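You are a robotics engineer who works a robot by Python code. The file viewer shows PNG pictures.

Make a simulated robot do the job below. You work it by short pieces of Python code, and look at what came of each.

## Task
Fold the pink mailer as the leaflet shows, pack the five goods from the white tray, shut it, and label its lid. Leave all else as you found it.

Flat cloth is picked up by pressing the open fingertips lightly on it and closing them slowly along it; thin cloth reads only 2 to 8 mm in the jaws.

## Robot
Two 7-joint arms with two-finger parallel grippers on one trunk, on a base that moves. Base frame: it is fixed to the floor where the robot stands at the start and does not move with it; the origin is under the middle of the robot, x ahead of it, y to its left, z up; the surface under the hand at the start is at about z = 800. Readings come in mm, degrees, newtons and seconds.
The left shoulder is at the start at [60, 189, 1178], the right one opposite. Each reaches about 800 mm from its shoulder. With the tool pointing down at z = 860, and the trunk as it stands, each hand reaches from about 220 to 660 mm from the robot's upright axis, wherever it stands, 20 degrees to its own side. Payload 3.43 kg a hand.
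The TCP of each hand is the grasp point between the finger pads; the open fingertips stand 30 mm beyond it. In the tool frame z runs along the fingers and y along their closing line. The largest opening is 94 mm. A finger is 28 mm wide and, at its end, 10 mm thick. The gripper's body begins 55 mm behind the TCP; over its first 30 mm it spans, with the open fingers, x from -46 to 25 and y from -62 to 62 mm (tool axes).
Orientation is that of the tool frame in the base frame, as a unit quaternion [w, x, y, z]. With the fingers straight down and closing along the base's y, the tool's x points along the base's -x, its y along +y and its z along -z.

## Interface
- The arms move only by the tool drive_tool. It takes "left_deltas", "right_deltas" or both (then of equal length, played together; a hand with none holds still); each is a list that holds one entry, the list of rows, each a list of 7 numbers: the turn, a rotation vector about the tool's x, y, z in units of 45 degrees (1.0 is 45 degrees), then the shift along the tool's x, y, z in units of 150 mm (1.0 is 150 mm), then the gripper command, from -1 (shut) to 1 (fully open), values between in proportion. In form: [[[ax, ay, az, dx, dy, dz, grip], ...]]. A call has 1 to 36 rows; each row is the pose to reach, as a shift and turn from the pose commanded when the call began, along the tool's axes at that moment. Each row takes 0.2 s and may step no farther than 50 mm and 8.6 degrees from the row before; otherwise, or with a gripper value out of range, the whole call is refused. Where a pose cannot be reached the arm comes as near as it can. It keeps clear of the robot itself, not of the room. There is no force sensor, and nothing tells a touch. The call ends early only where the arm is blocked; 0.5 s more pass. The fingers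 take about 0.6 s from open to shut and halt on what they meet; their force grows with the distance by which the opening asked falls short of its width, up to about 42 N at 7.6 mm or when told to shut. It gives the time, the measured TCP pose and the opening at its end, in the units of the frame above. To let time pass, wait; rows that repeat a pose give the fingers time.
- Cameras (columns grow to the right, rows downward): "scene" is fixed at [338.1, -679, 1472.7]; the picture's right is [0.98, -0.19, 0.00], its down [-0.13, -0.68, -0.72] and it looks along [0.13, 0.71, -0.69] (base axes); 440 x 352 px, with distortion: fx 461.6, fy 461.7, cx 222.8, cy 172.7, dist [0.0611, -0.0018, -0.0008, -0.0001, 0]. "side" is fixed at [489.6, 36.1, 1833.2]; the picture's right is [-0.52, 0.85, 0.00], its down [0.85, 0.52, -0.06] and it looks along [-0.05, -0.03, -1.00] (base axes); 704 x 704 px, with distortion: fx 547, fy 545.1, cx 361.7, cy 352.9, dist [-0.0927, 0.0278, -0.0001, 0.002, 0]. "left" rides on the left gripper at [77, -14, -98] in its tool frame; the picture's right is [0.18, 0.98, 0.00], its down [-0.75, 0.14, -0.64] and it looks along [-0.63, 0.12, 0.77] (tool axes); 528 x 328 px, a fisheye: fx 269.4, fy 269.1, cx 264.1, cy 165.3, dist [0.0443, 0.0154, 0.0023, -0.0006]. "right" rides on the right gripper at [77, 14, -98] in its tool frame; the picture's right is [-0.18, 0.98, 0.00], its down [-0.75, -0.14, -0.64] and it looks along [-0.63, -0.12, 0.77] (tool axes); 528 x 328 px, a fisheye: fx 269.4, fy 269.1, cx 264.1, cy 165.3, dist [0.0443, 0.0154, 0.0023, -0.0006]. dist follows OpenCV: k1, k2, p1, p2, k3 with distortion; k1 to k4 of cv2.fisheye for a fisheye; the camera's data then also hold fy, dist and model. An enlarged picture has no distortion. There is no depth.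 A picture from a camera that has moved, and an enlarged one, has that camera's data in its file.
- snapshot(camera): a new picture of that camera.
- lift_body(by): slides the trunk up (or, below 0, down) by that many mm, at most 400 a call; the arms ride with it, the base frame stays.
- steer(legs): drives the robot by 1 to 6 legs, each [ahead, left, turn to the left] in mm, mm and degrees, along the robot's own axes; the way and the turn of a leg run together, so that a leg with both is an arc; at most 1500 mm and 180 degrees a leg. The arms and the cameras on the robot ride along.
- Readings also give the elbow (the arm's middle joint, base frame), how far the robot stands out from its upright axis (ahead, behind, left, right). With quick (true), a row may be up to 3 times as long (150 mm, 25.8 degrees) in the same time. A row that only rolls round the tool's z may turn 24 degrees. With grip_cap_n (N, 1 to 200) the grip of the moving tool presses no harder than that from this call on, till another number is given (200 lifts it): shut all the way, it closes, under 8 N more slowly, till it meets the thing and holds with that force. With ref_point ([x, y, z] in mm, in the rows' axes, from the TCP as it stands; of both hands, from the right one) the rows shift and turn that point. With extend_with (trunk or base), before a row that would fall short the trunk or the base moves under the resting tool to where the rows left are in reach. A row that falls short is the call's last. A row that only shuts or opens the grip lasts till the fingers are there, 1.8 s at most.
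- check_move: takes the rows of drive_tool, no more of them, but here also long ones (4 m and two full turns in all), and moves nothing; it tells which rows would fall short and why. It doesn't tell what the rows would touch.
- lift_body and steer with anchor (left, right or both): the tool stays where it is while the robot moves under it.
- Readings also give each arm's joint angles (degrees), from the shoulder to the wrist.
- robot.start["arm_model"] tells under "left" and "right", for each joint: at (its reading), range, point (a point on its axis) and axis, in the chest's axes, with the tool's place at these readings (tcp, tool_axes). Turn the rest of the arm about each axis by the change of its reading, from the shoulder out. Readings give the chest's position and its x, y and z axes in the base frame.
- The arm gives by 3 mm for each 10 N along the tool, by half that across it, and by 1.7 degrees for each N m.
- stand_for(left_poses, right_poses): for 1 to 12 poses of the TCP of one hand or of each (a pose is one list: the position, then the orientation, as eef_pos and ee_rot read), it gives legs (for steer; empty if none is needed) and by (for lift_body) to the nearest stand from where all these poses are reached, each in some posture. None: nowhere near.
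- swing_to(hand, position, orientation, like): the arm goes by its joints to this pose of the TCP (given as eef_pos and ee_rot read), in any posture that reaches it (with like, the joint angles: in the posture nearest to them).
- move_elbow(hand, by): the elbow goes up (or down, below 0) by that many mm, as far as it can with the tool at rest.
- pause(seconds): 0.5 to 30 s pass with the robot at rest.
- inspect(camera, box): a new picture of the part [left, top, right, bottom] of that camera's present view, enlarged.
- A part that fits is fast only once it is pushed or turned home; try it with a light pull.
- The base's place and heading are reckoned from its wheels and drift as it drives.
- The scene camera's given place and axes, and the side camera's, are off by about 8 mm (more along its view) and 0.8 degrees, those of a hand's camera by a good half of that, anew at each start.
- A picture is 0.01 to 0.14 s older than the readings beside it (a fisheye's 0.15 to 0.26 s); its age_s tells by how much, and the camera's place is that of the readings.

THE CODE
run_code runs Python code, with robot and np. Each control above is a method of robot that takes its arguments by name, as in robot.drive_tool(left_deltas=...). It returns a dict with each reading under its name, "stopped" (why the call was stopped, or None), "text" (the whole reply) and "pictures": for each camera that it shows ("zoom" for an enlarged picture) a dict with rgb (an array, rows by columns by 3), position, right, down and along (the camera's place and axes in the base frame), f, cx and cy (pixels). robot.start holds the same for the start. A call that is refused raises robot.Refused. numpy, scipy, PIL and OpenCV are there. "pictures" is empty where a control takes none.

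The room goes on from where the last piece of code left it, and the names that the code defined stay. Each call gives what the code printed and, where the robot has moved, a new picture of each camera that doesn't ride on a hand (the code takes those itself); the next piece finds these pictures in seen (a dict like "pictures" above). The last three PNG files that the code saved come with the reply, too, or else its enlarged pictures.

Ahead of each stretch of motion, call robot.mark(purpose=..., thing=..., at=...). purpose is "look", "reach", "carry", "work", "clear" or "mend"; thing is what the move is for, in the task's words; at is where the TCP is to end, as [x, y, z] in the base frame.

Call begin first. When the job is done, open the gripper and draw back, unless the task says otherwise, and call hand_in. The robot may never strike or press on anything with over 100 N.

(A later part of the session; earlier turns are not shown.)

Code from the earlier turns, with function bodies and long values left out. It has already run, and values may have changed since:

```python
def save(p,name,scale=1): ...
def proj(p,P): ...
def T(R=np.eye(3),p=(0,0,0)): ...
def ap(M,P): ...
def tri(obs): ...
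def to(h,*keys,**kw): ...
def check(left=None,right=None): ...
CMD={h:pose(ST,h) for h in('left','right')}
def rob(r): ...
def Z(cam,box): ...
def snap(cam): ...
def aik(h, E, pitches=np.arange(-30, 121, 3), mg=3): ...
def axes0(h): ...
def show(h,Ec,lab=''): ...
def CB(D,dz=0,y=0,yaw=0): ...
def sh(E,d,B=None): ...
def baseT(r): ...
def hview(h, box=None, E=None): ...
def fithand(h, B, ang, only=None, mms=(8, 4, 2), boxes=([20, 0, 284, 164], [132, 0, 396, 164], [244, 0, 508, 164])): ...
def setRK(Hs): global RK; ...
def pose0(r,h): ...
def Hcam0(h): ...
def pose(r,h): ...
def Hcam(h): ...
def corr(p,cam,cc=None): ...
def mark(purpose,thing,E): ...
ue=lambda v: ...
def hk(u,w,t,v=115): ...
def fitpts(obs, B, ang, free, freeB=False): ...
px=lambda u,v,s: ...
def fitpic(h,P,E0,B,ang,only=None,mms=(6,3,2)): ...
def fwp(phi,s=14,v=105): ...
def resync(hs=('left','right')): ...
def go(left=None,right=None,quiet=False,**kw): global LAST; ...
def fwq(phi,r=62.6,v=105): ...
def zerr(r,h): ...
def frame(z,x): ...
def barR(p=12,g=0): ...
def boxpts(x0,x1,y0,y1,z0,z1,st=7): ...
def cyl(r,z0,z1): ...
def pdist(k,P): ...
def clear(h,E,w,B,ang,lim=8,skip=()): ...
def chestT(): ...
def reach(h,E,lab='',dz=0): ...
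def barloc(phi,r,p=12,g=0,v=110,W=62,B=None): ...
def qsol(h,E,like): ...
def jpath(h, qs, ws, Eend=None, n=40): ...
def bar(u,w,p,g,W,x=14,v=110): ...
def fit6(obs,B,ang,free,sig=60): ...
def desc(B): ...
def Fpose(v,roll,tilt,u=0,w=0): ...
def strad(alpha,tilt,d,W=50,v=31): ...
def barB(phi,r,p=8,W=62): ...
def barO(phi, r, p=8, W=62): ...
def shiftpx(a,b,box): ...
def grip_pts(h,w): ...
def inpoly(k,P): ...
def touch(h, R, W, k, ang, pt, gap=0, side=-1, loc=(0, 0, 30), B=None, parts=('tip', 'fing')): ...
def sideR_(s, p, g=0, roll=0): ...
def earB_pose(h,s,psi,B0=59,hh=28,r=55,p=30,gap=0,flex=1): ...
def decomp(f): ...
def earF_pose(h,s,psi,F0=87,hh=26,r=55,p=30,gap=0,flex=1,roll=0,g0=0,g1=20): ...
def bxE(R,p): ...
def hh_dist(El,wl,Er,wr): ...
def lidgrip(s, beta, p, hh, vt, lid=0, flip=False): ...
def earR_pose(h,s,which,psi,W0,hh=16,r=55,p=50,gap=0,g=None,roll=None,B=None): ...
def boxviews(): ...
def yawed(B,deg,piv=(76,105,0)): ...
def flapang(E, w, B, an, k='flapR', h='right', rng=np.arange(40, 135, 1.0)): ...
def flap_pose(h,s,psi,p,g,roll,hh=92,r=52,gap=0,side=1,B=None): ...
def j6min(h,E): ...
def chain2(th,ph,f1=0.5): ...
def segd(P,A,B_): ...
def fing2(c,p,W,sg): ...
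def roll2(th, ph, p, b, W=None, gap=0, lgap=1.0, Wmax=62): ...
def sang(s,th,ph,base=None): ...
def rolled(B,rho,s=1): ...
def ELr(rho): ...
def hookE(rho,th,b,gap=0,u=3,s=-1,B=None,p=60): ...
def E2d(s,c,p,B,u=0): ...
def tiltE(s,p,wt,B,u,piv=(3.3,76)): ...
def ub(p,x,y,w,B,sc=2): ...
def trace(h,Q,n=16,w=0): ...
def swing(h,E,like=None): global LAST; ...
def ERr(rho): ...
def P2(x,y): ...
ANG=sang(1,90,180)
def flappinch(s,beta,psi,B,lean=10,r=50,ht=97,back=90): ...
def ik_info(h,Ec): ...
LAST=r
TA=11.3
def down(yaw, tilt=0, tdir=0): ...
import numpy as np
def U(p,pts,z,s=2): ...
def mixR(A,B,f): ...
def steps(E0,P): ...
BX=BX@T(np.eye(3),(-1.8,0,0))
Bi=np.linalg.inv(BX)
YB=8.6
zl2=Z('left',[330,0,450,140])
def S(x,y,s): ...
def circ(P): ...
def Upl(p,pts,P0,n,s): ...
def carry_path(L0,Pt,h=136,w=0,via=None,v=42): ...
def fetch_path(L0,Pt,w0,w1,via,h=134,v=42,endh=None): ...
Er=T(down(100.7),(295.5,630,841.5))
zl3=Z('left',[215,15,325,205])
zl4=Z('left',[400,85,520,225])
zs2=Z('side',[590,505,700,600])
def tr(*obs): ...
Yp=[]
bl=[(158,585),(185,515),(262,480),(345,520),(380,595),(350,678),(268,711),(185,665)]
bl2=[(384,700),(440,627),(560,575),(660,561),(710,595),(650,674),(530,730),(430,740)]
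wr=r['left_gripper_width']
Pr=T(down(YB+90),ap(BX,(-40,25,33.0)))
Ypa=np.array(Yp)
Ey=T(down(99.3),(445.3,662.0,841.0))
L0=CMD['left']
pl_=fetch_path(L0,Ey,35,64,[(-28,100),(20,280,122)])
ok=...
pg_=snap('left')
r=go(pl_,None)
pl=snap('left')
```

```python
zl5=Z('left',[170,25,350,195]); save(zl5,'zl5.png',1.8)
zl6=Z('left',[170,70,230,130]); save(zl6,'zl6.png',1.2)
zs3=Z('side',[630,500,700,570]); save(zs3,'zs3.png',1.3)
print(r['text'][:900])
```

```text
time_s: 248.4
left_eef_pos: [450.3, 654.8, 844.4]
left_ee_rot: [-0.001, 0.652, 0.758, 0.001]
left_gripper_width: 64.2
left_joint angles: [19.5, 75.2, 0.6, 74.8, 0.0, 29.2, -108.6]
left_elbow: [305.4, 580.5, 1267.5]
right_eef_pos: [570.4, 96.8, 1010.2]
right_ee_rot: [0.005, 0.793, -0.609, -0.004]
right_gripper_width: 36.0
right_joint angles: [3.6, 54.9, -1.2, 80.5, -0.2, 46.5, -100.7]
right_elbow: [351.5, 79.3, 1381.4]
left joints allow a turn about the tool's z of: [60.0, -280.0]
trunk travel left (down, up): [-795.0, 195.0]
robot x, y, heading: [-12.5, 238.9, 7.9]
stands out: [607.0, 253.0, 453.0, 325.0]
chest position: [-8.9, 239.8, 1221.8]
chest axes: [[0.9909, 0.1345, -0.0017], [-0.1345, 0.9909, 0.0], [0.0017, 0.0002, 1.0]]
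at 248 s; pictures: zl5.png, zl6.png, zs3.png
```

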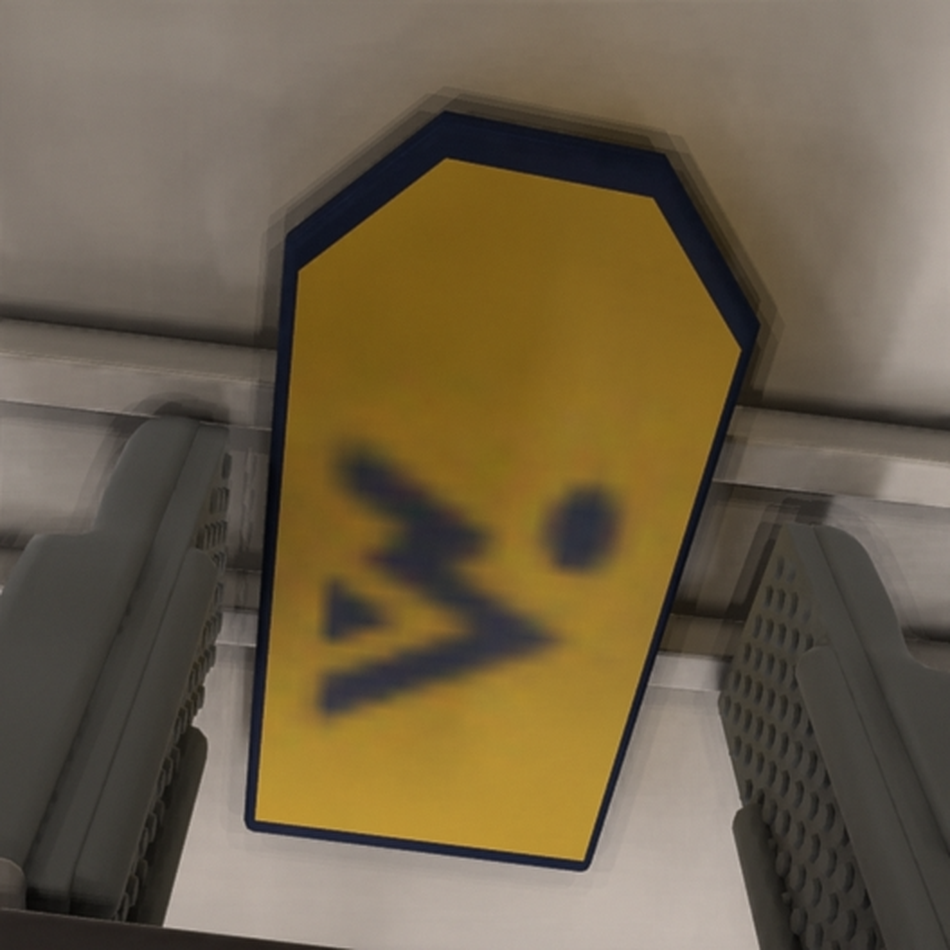

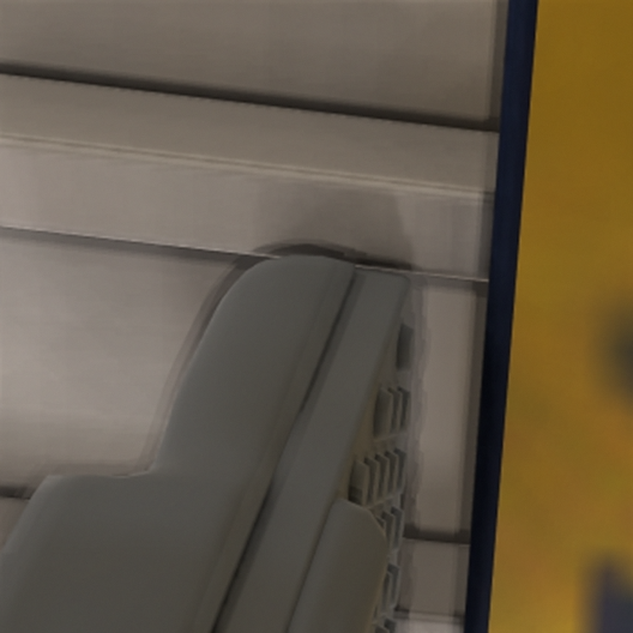

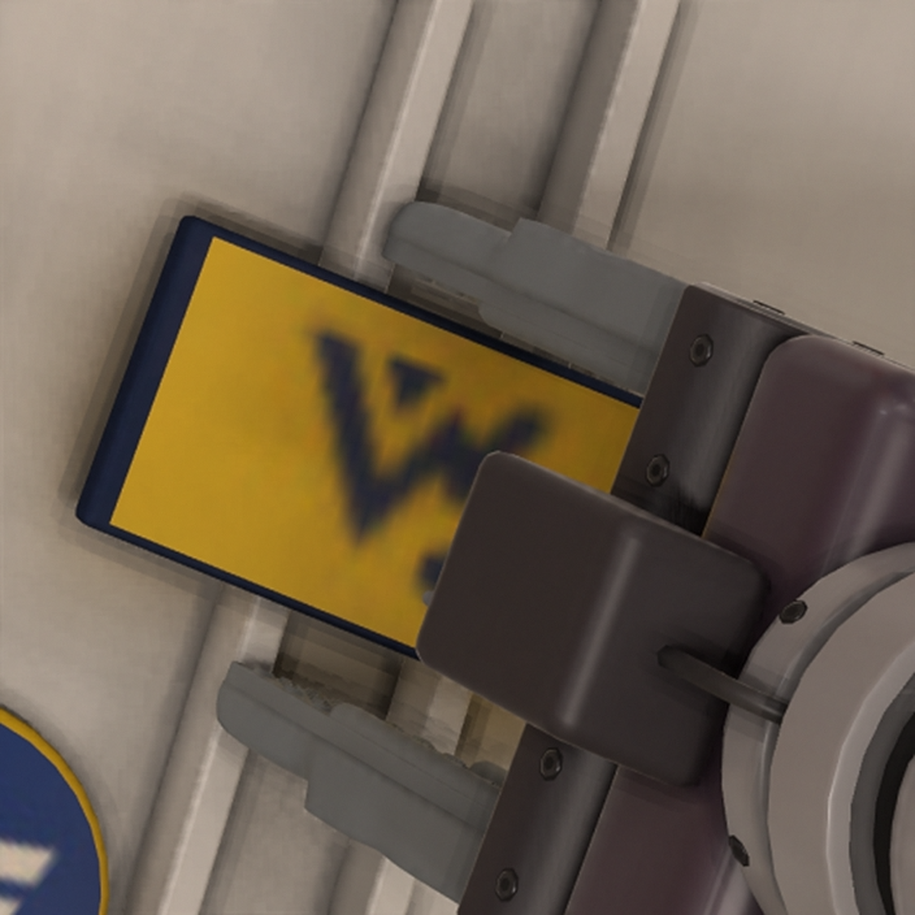

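```python
px=[(257,822),(583,860),(741,349),(655,197),(447,158),(299,272)]
sp=[(452,181),(385,366),(686,486),(759,456),(784,373),(751,301)]
for a,b,X0 in zip(px,sp,Yp):
    print(tr((zl5,*a,1.8),(zs2,*b,1.3)),X0)
from scipy.optimize import least_squares
def resid(d):
    return np.concatenate([np.array(proj(zl5,np.array([X0-d]))).ravel()-np.array(S(*a,1.8)) for a,X0 in zip(px,Yp)])
o=least_squares(resid,[0,0,0]); print('hand true minus read',np.round(o.x,1),np.round(o.fun,1))
# thickness of the tag from its front face
for z in (809,810,811,812,813): print(z,np.round(U(zl5,[(447,110),(665,153)],z,1.8),1).tolist())
print(np.round(U(zl5,[(447,158),(655,197)],817.7,1.8),1).tolist())
```

```text
(array([428. , 615.9, 818.8]), array([1.1, 1.1])) [428.9 616.3 817.8]
(array([474. , 623.4, 818. ]), array([1.2, 1.2])) [475.  623.7 818. ]
(array([461.5, 698.3, 817.7]), array([1.2, 1.2])) [462.6 698.8 817.7]
(array([446.4, 709.3, 818.5]), array([1.3, 1.3])) [447.4 709.8 817.8]
(array([426.2, 705.6, 818.2]), array([1.4, 1.4])) [427.5 706.1 817.3]
(array([415.5, 690.5, 818.8]), array([1.4, 1.4])) [416.7 691.  817.3]
hand true minus read [ 2.4  0.8 -0.3] [-1.6 -1.4 -1.   1.7  0.1  0.7 -0.9 -0.7  1.2  0.5  1.4 -0.6]
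809 [[424.0, 707.4, 809.0], [446.3, 711.2, 809.0]]
810 [[423.9, 707.7, 810.0], [446.1, 711.4, 810.0]]
811 [[423.9, 707.9, 811.0], [445.9, 711.6, 811.0]]
812 [[423.8, 708.1, 812.0], [445.7, 711.8, 812.0]]
813 [[423.8, 708.3, 813.0], [445.5, 711.9, 813.0]]
[[424.9, 705.3, 817.7], [445.3, 708.8, 817.7]]
at 248 s; pictures: none, as the robot has not moved
```

```python
Ey2=sh(Ey,(-0.8,0,-2.6))
r=go([(Ey2,58),(Ey2,58),(Ey2,0)],None,grip_cap_n=15)
pl=snap('left'); save(pl,'l.png',2)
```

```text
left box [ 53.1 348.3  43.4] err [0.  1.5 6. ] rot [ 0. -0.  0.] w 49.5 q [  20   75    1   74    0   29 -109]
right box [  93.9 -221.8  208.3] err [1.4 0.9 0.8] rot [-0.  -0.2 -0.1] w 36.0 q [   4   55   -1   80    0   47 -101]
t 249.9 chest z 1223.0 stopped None
at 250 s; pictures: scene, side, l.png
```

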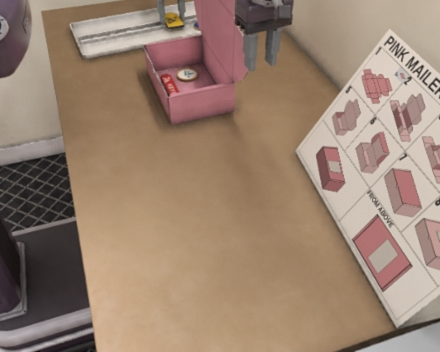

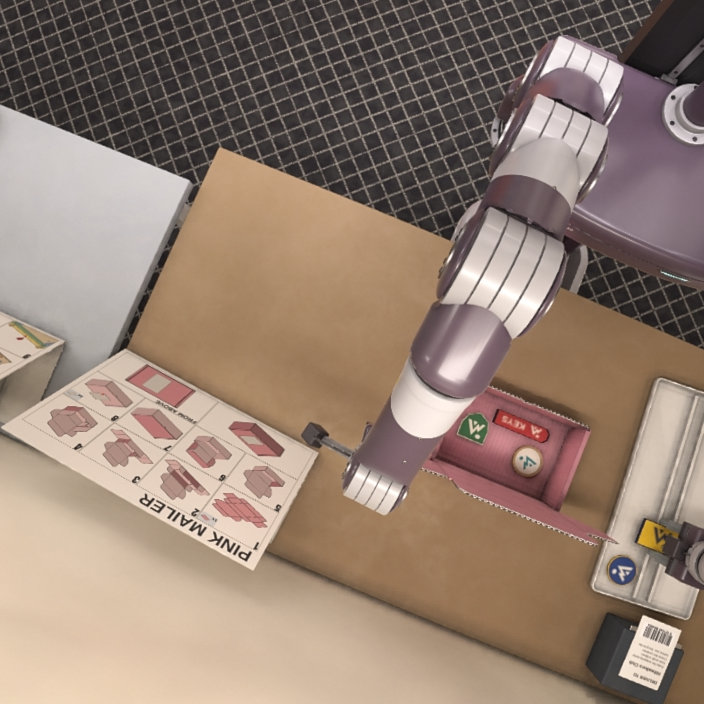

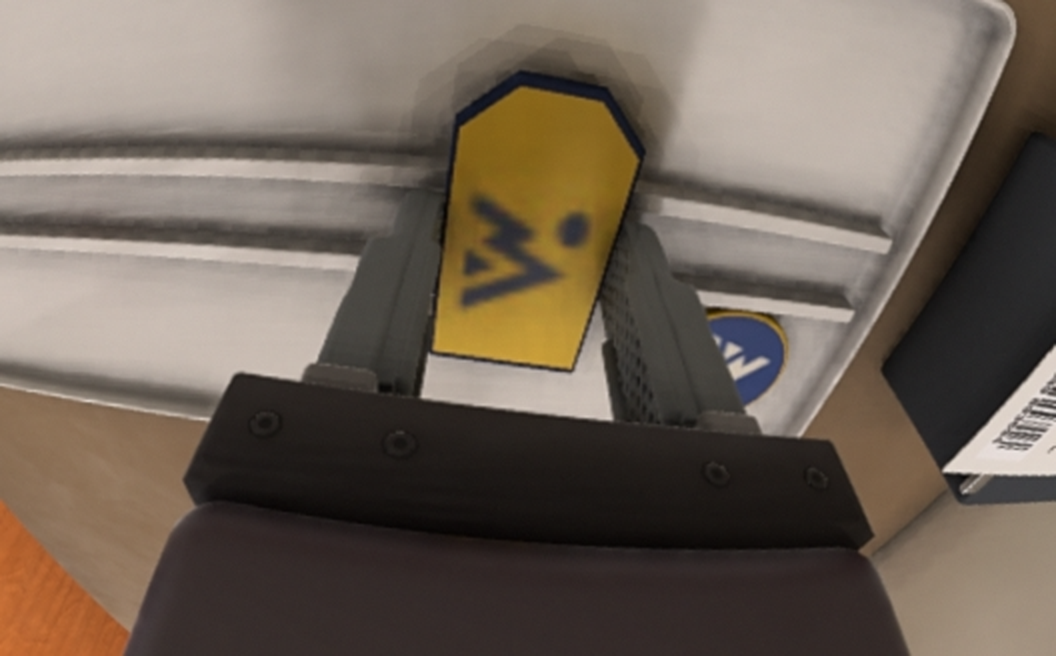

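```python
Py=T(down(YB+90),ap(BX,(3,-48,34.3)))
L0=CMD['left']
pl_=carry_path(L0,Py,via=[(22,275),(2,160),(2,10)],h=134,v=40)
print(len(pl_),steps(L0,pl_))
ok=True
for E,w in pl_: 
    c=clear('left',E,52,BX,ANG,lim=16)
    q=ap(Bi,E[:3,3]); print(np.round(q),c)
    if 'flap' in c or 'lid' in c or 'tuck' in c: ok=False
    assert not (q[2]<120 and 55<q[1]<185), q
assert ok
mark('carry','yellow tag',Py)
r=go(pl_,None)
pl=snap('left'); save(pl,'l.png',2)
```

```text
16 [(25.0, 0.0), (35.0, 0.1), (44.0, 0.1), (37.0, 0.1), (37.0, 0.1), (40.0, 0.1), (39.0, 0.1), (39.0, 0.0), (39.0, 0.0), (39.0, 0.0), (38.0, 0.1), (41.0, 0.1), (34.0, 0.0), (18.0, 0.0), (21.0, 0.0), (9.0, 0.0)]
[ 53. 344.  62.] 
[ 48. 332.  95.] 
[ 33. 303. 124.] 
[ 21. 270. 134.] 
[ 14. 233. 134.] 
[  7. 194. 134.] 
[  1. 155. 134.] 
[ -2. 116. 134.] 
[ -1.  77. 134.] 
[  1.  38. 134.] 
[  2.   0. 133.] 
[  4. -36. 115.] 
[  3. -47.  83.] 
[  3. -48.  64.] 
[  3. -48.  43.] tip+/table 14, tip+/floor 12, tip-/table 14, tip-/floor 12
[  3. -48.  34.] tip+/table 5, tip+/floor 3, tip-/table 5, tip-/floor 3
left box [  2.8 -48.2  39.4] err [-0.2 -0.2  5.1] rot [-0.1 -0.2 -0. ] w 49.4 q [-30  72   6  75   0  27 -59]
right box [  90.9 -222.7  209.2] err [-1.7  0.   1.7] rot [-0.  -0.2 -0.1] w 36.0 q [   4   55   -1   80    0   47 -101]
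t 253.6 chest z 1223.2 stopped None
at 254 s; pictures: scene, side, l.png
```

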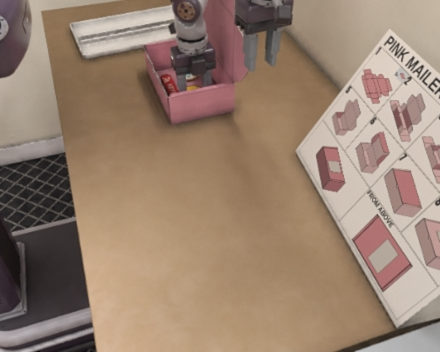

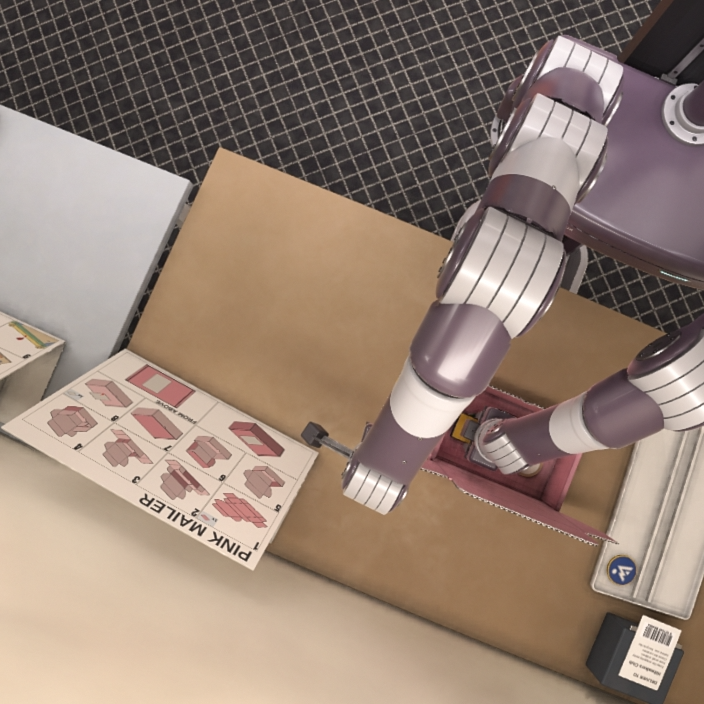

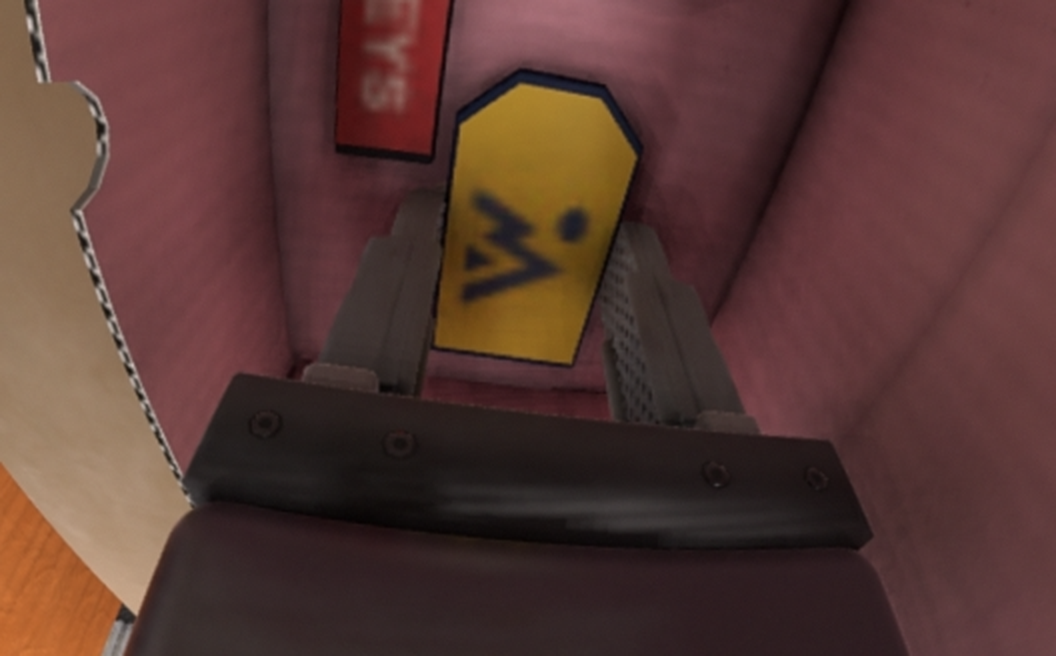

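```python
Eb=T(down(TA+90,1.5,20),(536.4,632,833.5))
print(np.round(ap(Bi,Eb[:3,3])), np.round(Eb[:3,2],3))
reach('left',Eb); reach('left',sh(Eb,(0,0,45)))
Lr=sh(CMD['left'],(0,0,5))
pl_=fetch_path(Lr,Eb,58,68,[(0,20),(5,170),(40,262,128),(115,298,112)],endh=42)
print(len(pl_),steps(Lr,pl_))
ok=True
for E,w in pl_: 
    c=clear('left',E,w,BX,ANG,lim=16)
    print(np.round(ap(Bi,E[:3,3])),round(w),c)
    if 'flap' in c or 'lid' in c or 'tuck' in c: ok=False
print(ok)
check([(Lr,58)]+pl_+[(Eb,68)],None)
```

```text
[139. 303.  32.] [ 0.03  0.01 -1.  ]
     | pos p57..60 [   0   48 -100]>[   0   51 -100]
     | pos p57..60 [   0   48 -100]>[   0   51 -100]
14 [(24.0, 0.0), (39.0, 0.1), (40.0, 0.4), (40.0, 0.3), (38.0, 0.2), (40.0, 0.2), (40.0, 0.2), (40.0, 0.2), (42.0, 0.2), (37.0, 0.2), (38.0, 0.3), (43.0, 0.3), (35.0, 0.4), (18.0, 0.2)]
[  3. -48.  63.] 58 
[  6. -40. 101.] 58 
[  3. -10. 126.] 59 
[ -0.  29. 134.] 61 
[ -1.  68. 134.] 61 
[ -0. 108. 134.] 62 
[  2. 148. 134.] 62 
[  8. 187. 134.] 63 
[ 22. 227. 132.] 64 
[ 38. 260. 128.] 64 
[ 68. 282. 124.] 65 
[108. 296. 115.] 66 
[132. 302.  91.] 67 
[139. 303.  74.] 68 
True
16 rows: every row is in reach
at 254 s; pictures: scene, side
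```

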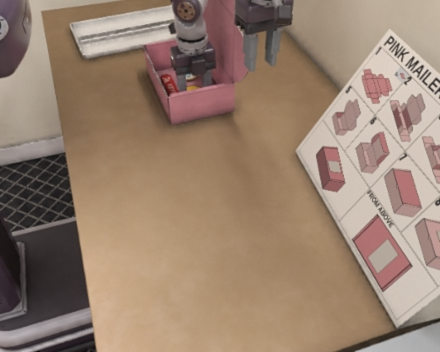

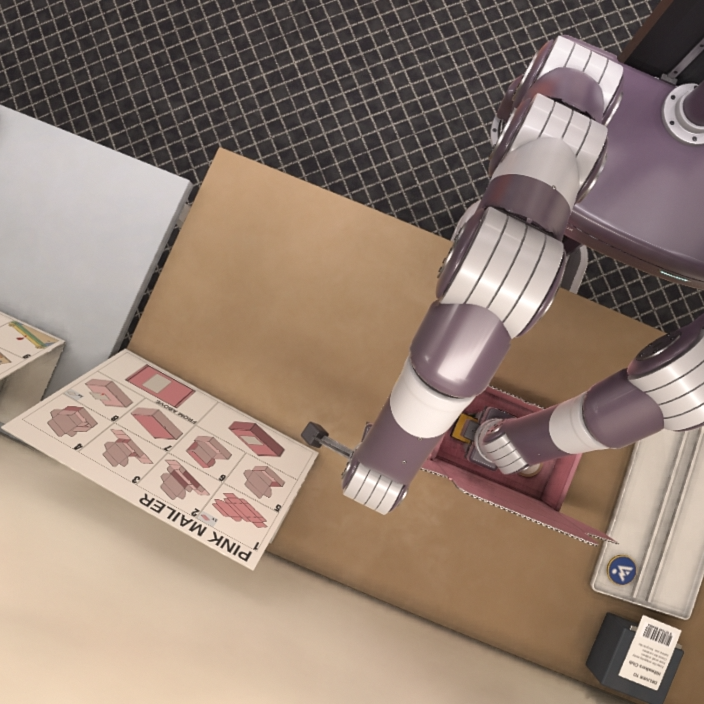

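```python
for tl in (0,0.5):
    Eb=T(down(TA+90,tl,20),(536.4,632,833.0))
    pl_=fetch_path(Lr,Eb,58,68,[(0,20),(5,170),(40,262,128),(115,298,112)],endh=42)
    check([(Lr,58)]+pl_+[(sh(Eb,(0,0,20)),68),(Eb,68)],None)
    for dz in (42,0):
        A=aik('left',sh(Eb,(0,0,dz)),pitches=np.arange(40,75,1),mg=0)
        print(tl,dz,str(A)[:400])
```

```text
17 rows: every row is in reach
0 42 []
0 0 []
17 rows: every row is in reach
0.5 42 []
0.5 0 []
at 254 s; pictures: scene, side
```

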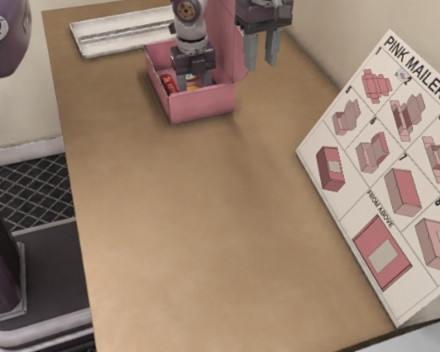

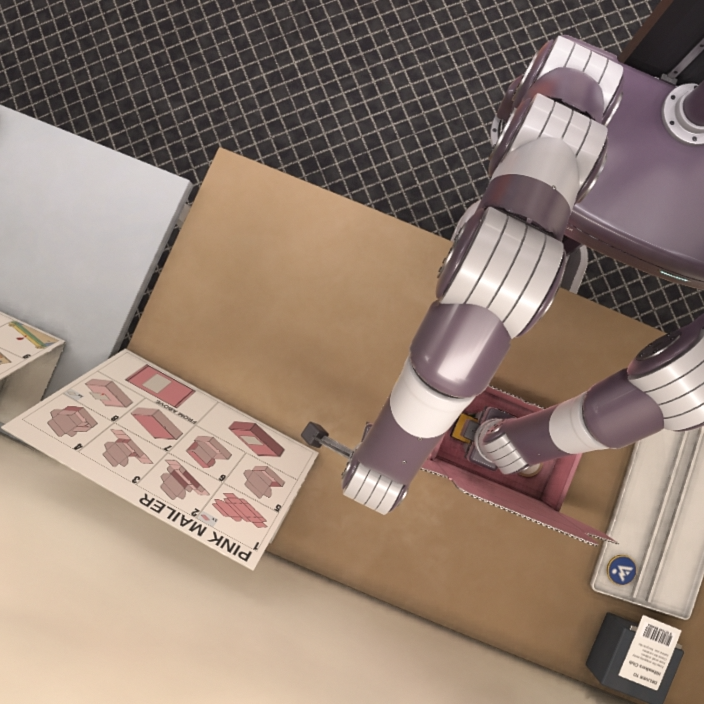

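```python
Eb=T(down(TA+90,0.3,20),(536.4,632,833.0))
pl_=fetch_path(Lr,Eb,58,68,[(0,20),(5,170),(40,262,128),(115,298,112)],endh=42)
mark('clear','yellow tag',Lr)
r=go([(Lr,58),(Lr,58)],None,quiet=True)
pg_=snap('left'); save(pg_,'g.png',1.5)
mark('reach','blue disc',Eb)
r=go(pl_,None)
pl=snap('left'); save(pl,'l.png',2)
zl7=Z('left',[200,50,350,170]); save(zl7,'zl7.png',1.8)
```

```text
left box [139.3 303.4  74.1] err [-0.   0.1  0.3] rot [-0.1  0.3 -0.2] w 70.3 q [  12   84   -2   49    0   50 -100]
right box [  93.3 -220.7  208.7] err [0.7 2.  1.2] rot [-0.  -0.2 -0.1] w 36.0 q [   4   55   -1   81    0   46 -101]
t 258.6 chest z 1223.4 stopped None
at 259 s; pictures: scene, side, g.png, l.png, zl7.png
```

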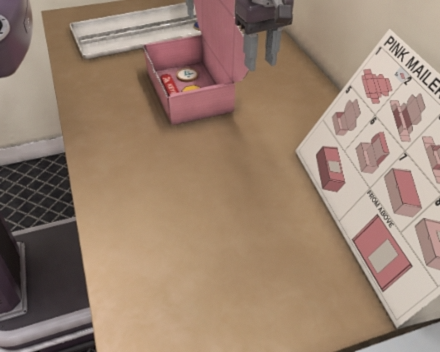

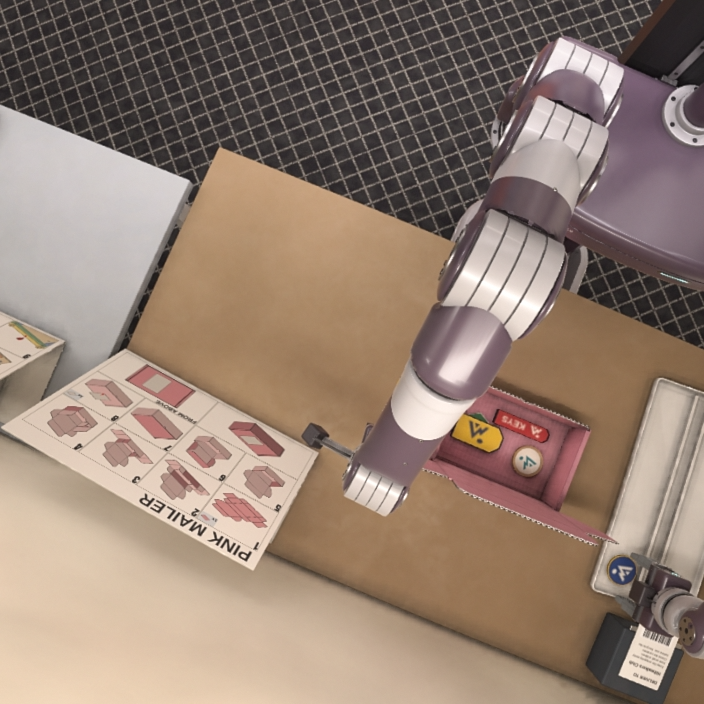

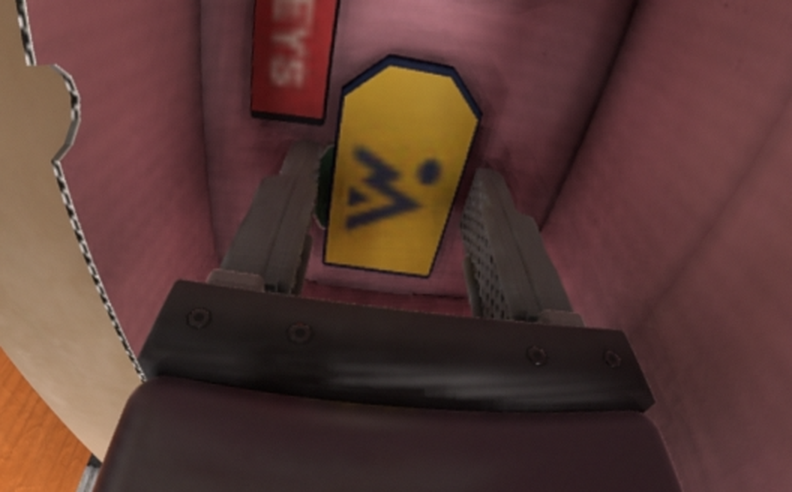

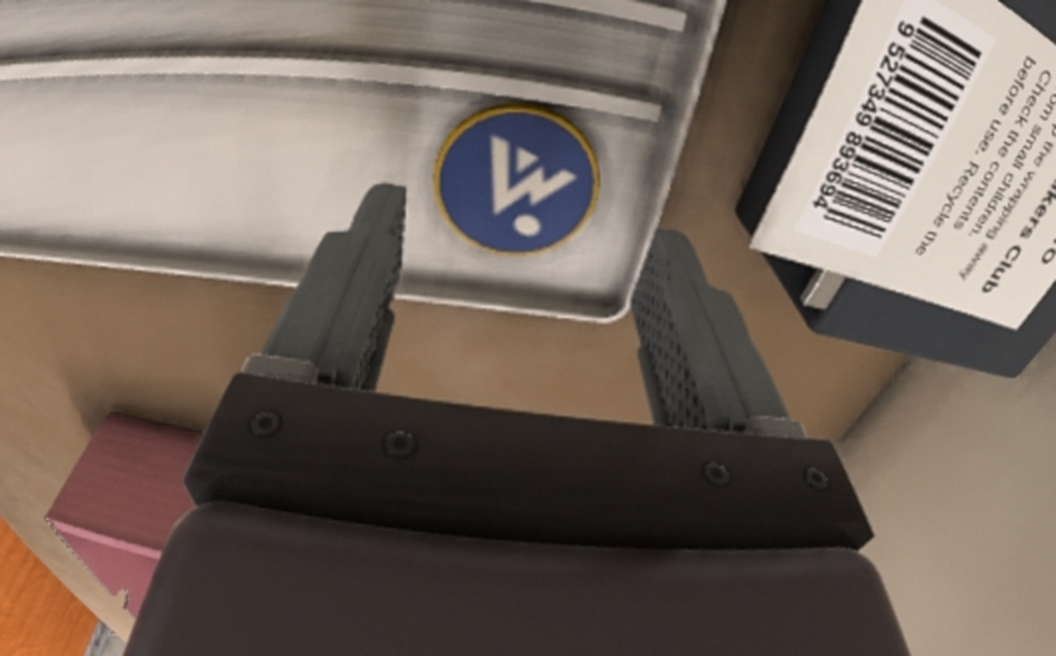

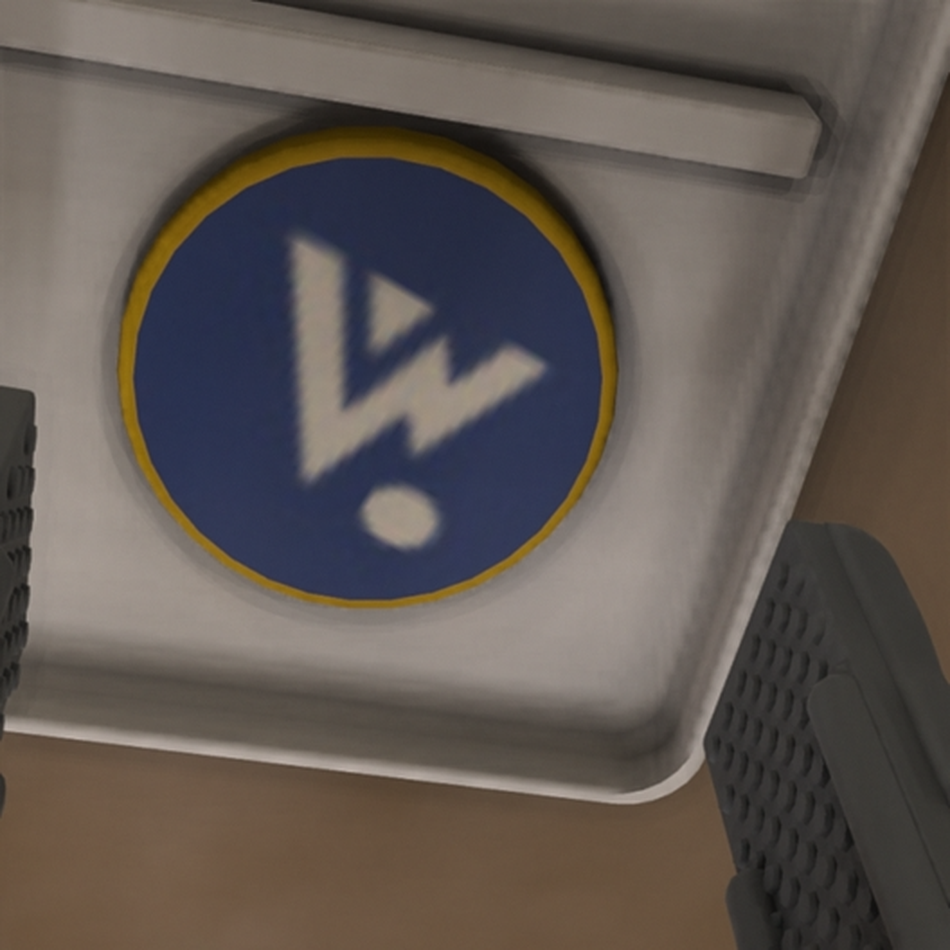

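```python
pl_blue=pl
Eh=pose(LAST,'left'); Hi=np.linalg.inv(Eh)
bl3=[(135,370),(195,225),(368,157),(530,215),(602,370),(545,530),(380,600),(200,530)]
c,R_,res=circ(U(zl7,bl3,808.2,1.8)); print(c,R_,res, 'hand',np.round(ap(Hi,[*c,808.2]),1))
print('outer',np.round([ap(Hi,q) for q in U(zl7,[(117,375),(618,372)],806.5,1.8)],1))
print('wall foot',np.round([ap(Hi,q) for q in U(zl7,[(745,430),(690,620),(650,720)],803.5,1.8)],1))
print('wall top inner',np.round([ap(Hi,q) for q in U(zl7,[(850,300),(770,530),(700,720)],815,1.8)],1))
print('wall top outer',np.round([ap(Hi,q) for q in U(zl7,[(872,300),(788,530),(708,740)],815,1.8)],1))
print('label corner',np.round(U(pl,[(751,246),(1017,329)],873),1),np.round([ap(Hi,q) for q in U(pl,[(751,246)],873)],1))
for nm,a,b in [('dot',(400,517),(202,598)),('Vtip',(303,486),(230,555)),('Wend',(550,368),(273,685)),('Vend',(288,231),(350,573))]:
    print('blue',nm,tr((zl7,*a,1.8),(zs2,*b,1.3)))
print('rail end',tr((zl7,803,179,1.8),(zs2,358,815,1.3)))
zlab=Z('left',[360,0,528,200]); save(zlab,'zlab.png',1.8)
```

```text
[534.5 632.7] 27.0 [-0.   0.2 -0.1  0.1 -0.3  0.2 -0.1 -0.1] hand [ 0.9 -1.7 67.1]
outer [[ -2.3 -30.7  68.8]
 [  8.5  26.1  68.8]]
wall foot [[  2.9  43.9  71.8]
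 [-24.1  45.4  71.8]
 [-40.7  44.8  71.8]]
wall top inner [[ 24.1  46.3  60.3]
 [ -3.8  47.   60.3]
 [-31.8  47.3  60.3]]
wall top outer [[ 24.6  48.6  60.3]
 [ -3.4  49.1  60.3]
 [-34.7  49.3  60.3]]
label corner [[581.4 668.2 873. ]
 [696.6 685.1 873. ]] [[26.6 51.2  2.3]]
blue dot (array([544.4, 619.2, 807. ]), array([0.7, 0.7]))
blue Vtip (array([531.9, 619.4, 808.1]), array([0.9, 0.9]))
blue Wend (array([553.3, 643.5, 807.3]), array([0.8, 0.8]))
blue Vend (array([520.6, 646.9, 806.8]), array([1.1, 1.1]))
rail end (array([568.6, 673.3, 810.6]), array([1.2, 1.2]))
at 259 s; pictures: zlab.png
```

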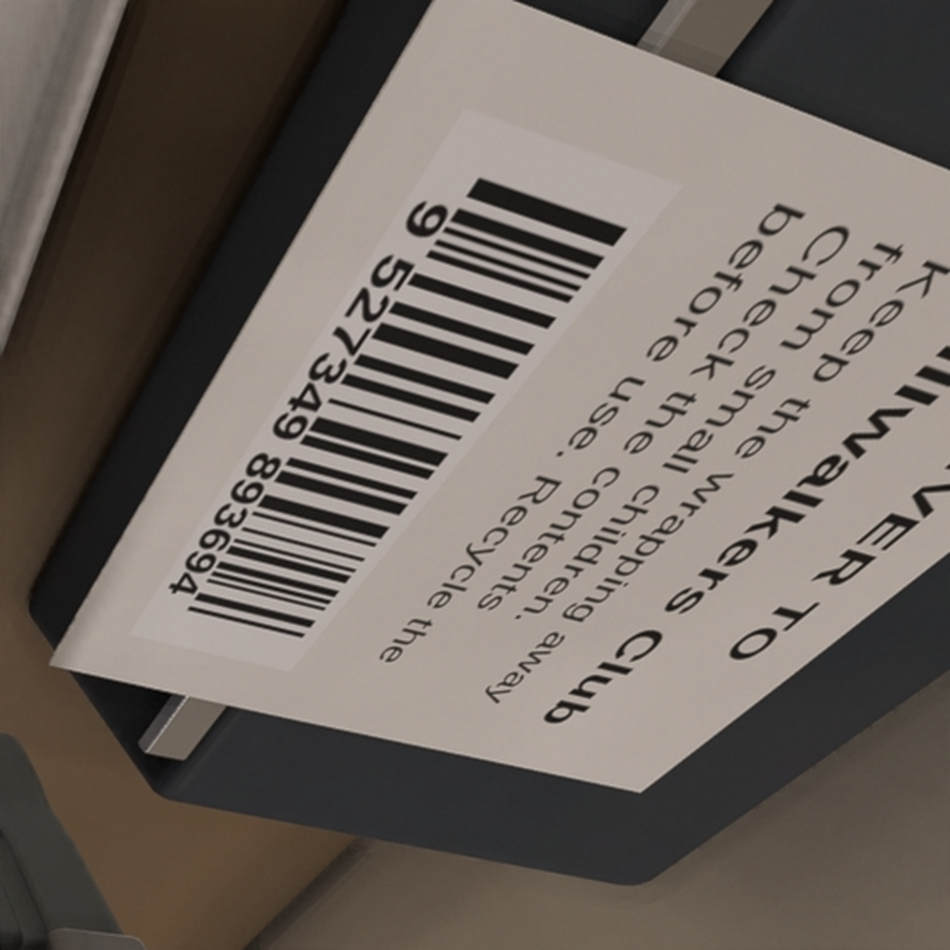

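```python
Eb=T(down(TA+90,0.3,20),(534.3,632.2,832.5))
p_=to('left',(sh(Eb,(0,0,20)),65),(Eb,65),v=14)+[(Eb,65)]
print(len(p_),steps(CMD['left'],p_))
r=go(p_,None)
pl=snap('left'); save(pl,'l.png',2)
zl8=Z('left',[170,65,350,185]); save(zl8,'zl8.png',1.8)
print(r['text'][:900])
```

```text
6 [(6.0, 0.0), (11.0, 0.0), (11.0, 0.0), (11.0, 0.0), (4.0, 0.0), (0.0, 0.0)]
left box [136.6 305.1  32.3] err [-0.7  1.4  1. ] rot [-0.1  0.3 -0.2] w 66.1 q [  12   92   -3   42    0   50 -100]
right box [  93.  -220.9  208.7] err [0.5 1.9 1.2] rot [-0.  -0.2 -0.1] w 36.0 q [   4   55   -1   81    0   46 -101]
t 260.3 chest z 1223.5 stopped None
time_s: 260.3
left_eef_pos: [539.1, 623.8, 833.5]
left_ee_rot: [0.0, 0.64, 0.768, 0.0]
left_gripper_width: 66.1
left_joint angles: [12.4, 91.5, -3.3, 42.1, 0.0, 49.5, -99.8]
left_elbow: [323.5, 542.5, 1188.3]
right_eef_pos: [569.5, 97.1, 1010.5]
right_ee_rot: [0.005, 0.793, -0.609, -0.004]
right_gripper_width: 36.0
right_joint angles: [3.6, 54.8, -1.2, 80.6, -0.2, 46.5, -100.7]
right_elbow: [354.1, 83.8, 1380.8]
left joints allow a turn about the tool's z of: [70.0, -270.0]
trunk travel left (down, up): [-795.0, 195.0]
robot x, y, heading: [-12.5, 238.9, 7.9]
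stands out: [646.0, 253.0, 410.0, 325.0]
chest position: [-7.9, 240.9, 1223.5]
chest axes: [[0.9909, 0.1345, -0.0024], [-0.1345, 0.9909, -0.0001], [0.0023, 0.0005, 1.0]]
at 260 s; pictures: scene, side, l.png, zl8.png
```

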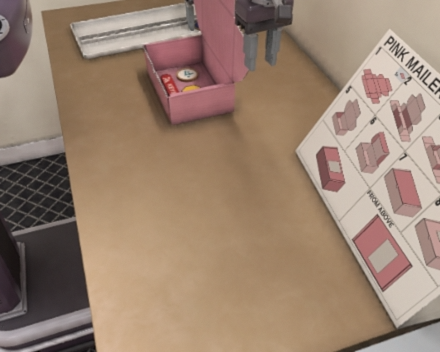

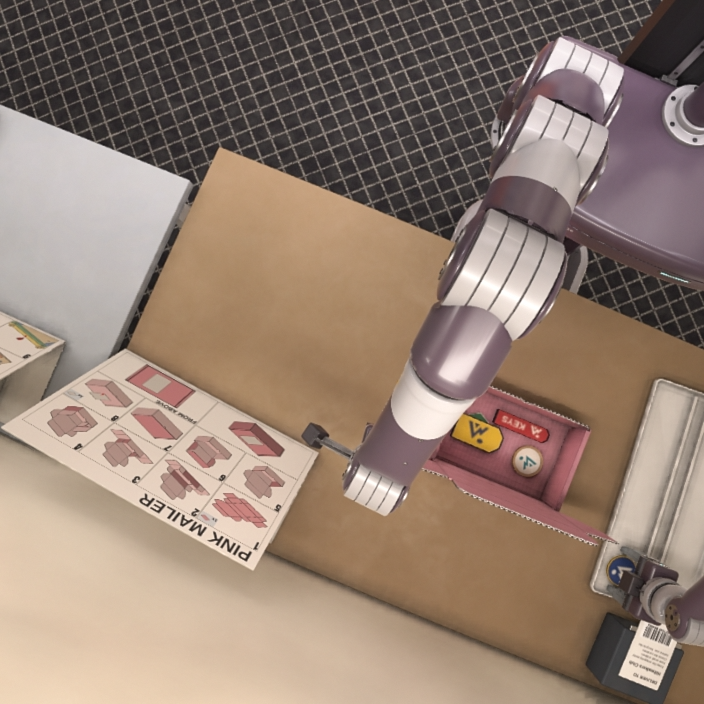

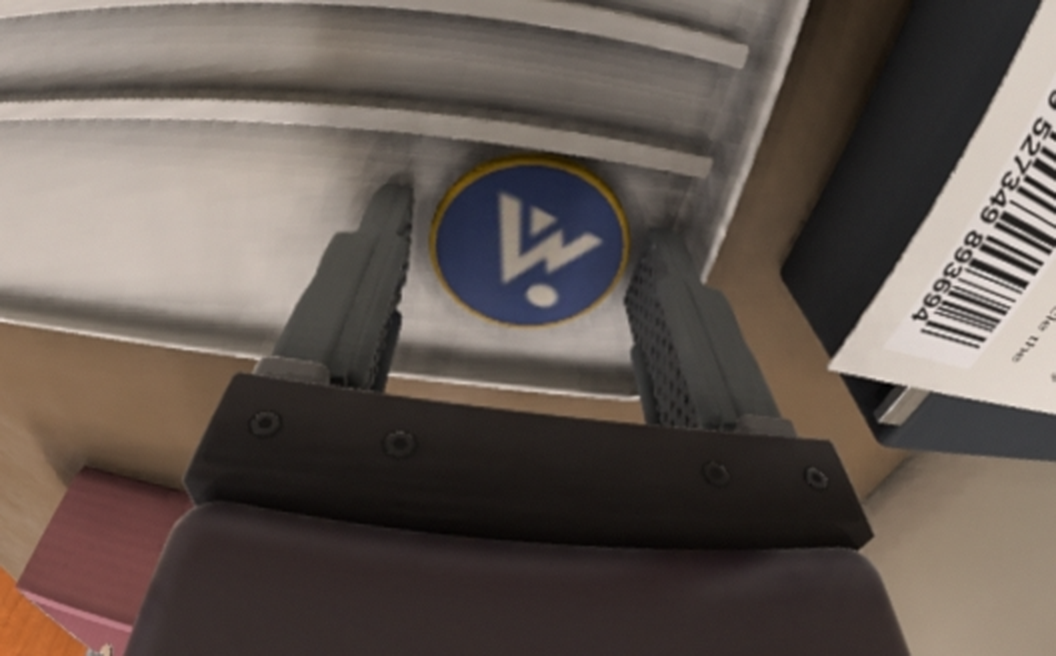

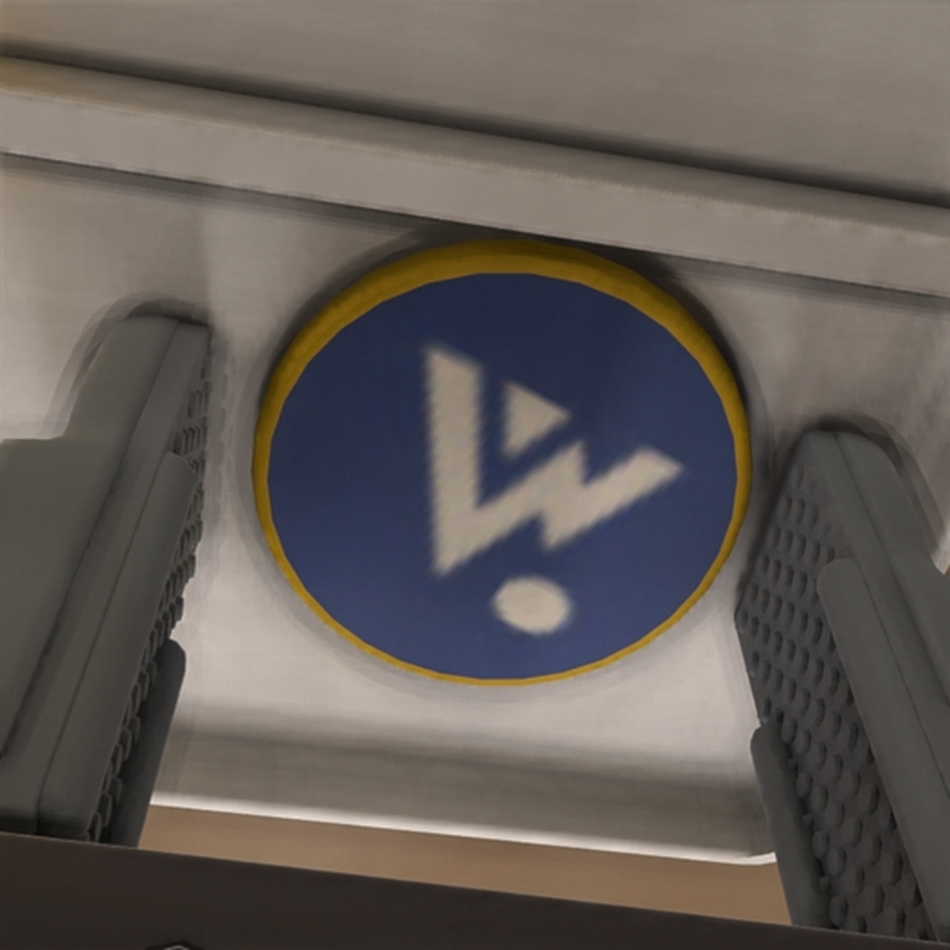

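```python
pl_blue2=pl
Eh=pose(LAST,'left'); Hi=np.linalg.inv(Eh)
for nm,a,b,c in [('dot',(400,517),(533,606),(202,598)),('Vtip',(303,486),(436,578),(230,555)),('Wend',(550,368),(686,467),(273,685)),('Vend',(288,231),(424,342),(350,573))]:
    X,res=tr((zl7,*a,1.8),(zl8,*b,1.8)); X2,res2=tr((zs2,*c,1.3),(zl8,*b,1.8)); print('blue',nm,X,res,X2,res2,np.round(ap(Hi,X),1))
bl4=[(268,470),(335,330),(500,272),(665,330),(735,470),(675,612),(510,679),(335,620)]
for z in (805,807,809): print(z,circ(U(zl8,bl4,z,1.8))[:2],circ(U(zl7,bl3,z,1.8))[:2],circ(U(zs2,bl,z,1.3))[:2])
```

```text
blue dot [543.7 619.8 807.8] [0.3 0.3] [544.7 619.4 806.8] [0.4 0.4] [-15.4   7.5  25.7]
blue Vtip [531.4 618.8 806.7] [0.3 0.3] [532.1 619.6 807.7] [0.7 0.7] [-14.   -4.8  26.8]
blue Wend [553.2 643.2 806. ] [0.4 0.4] [553.7 643.9 806.7] [0.4 0.4] [ 5.8 21.3 27.5]
blue Vend [520.  646.2 804.5] [0.3 0.3] [520.9 647.2 806.2] [0.9 0.9] [ 15.1 -10.7  29. ]
805 (array([535.3, 631.3]), np.float64(27.6)) (array([535. , 631.3]), np.float64(27.5)) (array([536.5, 633.9]), np.float64(26.7))
807 (array([534.9, 632.4]), np.float64(27.2)) (array([534.7, 632.1]), np.float64(27.2)) (array([536.4, 632.7]), np.float64(26.7))
809 (array([534.4, 633.6]), np.float64(26.8)) (array([534.4, 633. ]), np.float64(26.9)) (array([536.3, 631.6]), np.float64(26.6))
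at 260 s; pictures: none, as the robot has not moved
```

```python
Eb2=sh(Eb,(0,0,-2.6))
r=go([(Eb2,65),(Eb2,65),(Eb2,0)],None,grip_cap_n=15)
pl=snap('left'); save(pl,'l.png',2)
zl9=Z('left',[170,65,350,185]); save(zl9,'zl9.png',1.8)
```

```text
left box [137.9 305.1  32. ] err [0.6 1.4 3.3] rot [-0.1  0.3 -0.3] w 56.9 q [  12   92   -4   41    0   50 -100]
right box [  92.8 -221.1  208.8] err [0.3 1.6 1.3] rot [-0.  -0.2 -0.1] w 36.0 q [   4   55   -1   80    0   46 -101]
t 261.9 chest z 1223.4 stopped None
at 262 s; pictures: scene, side, l.png, zl9.png
```

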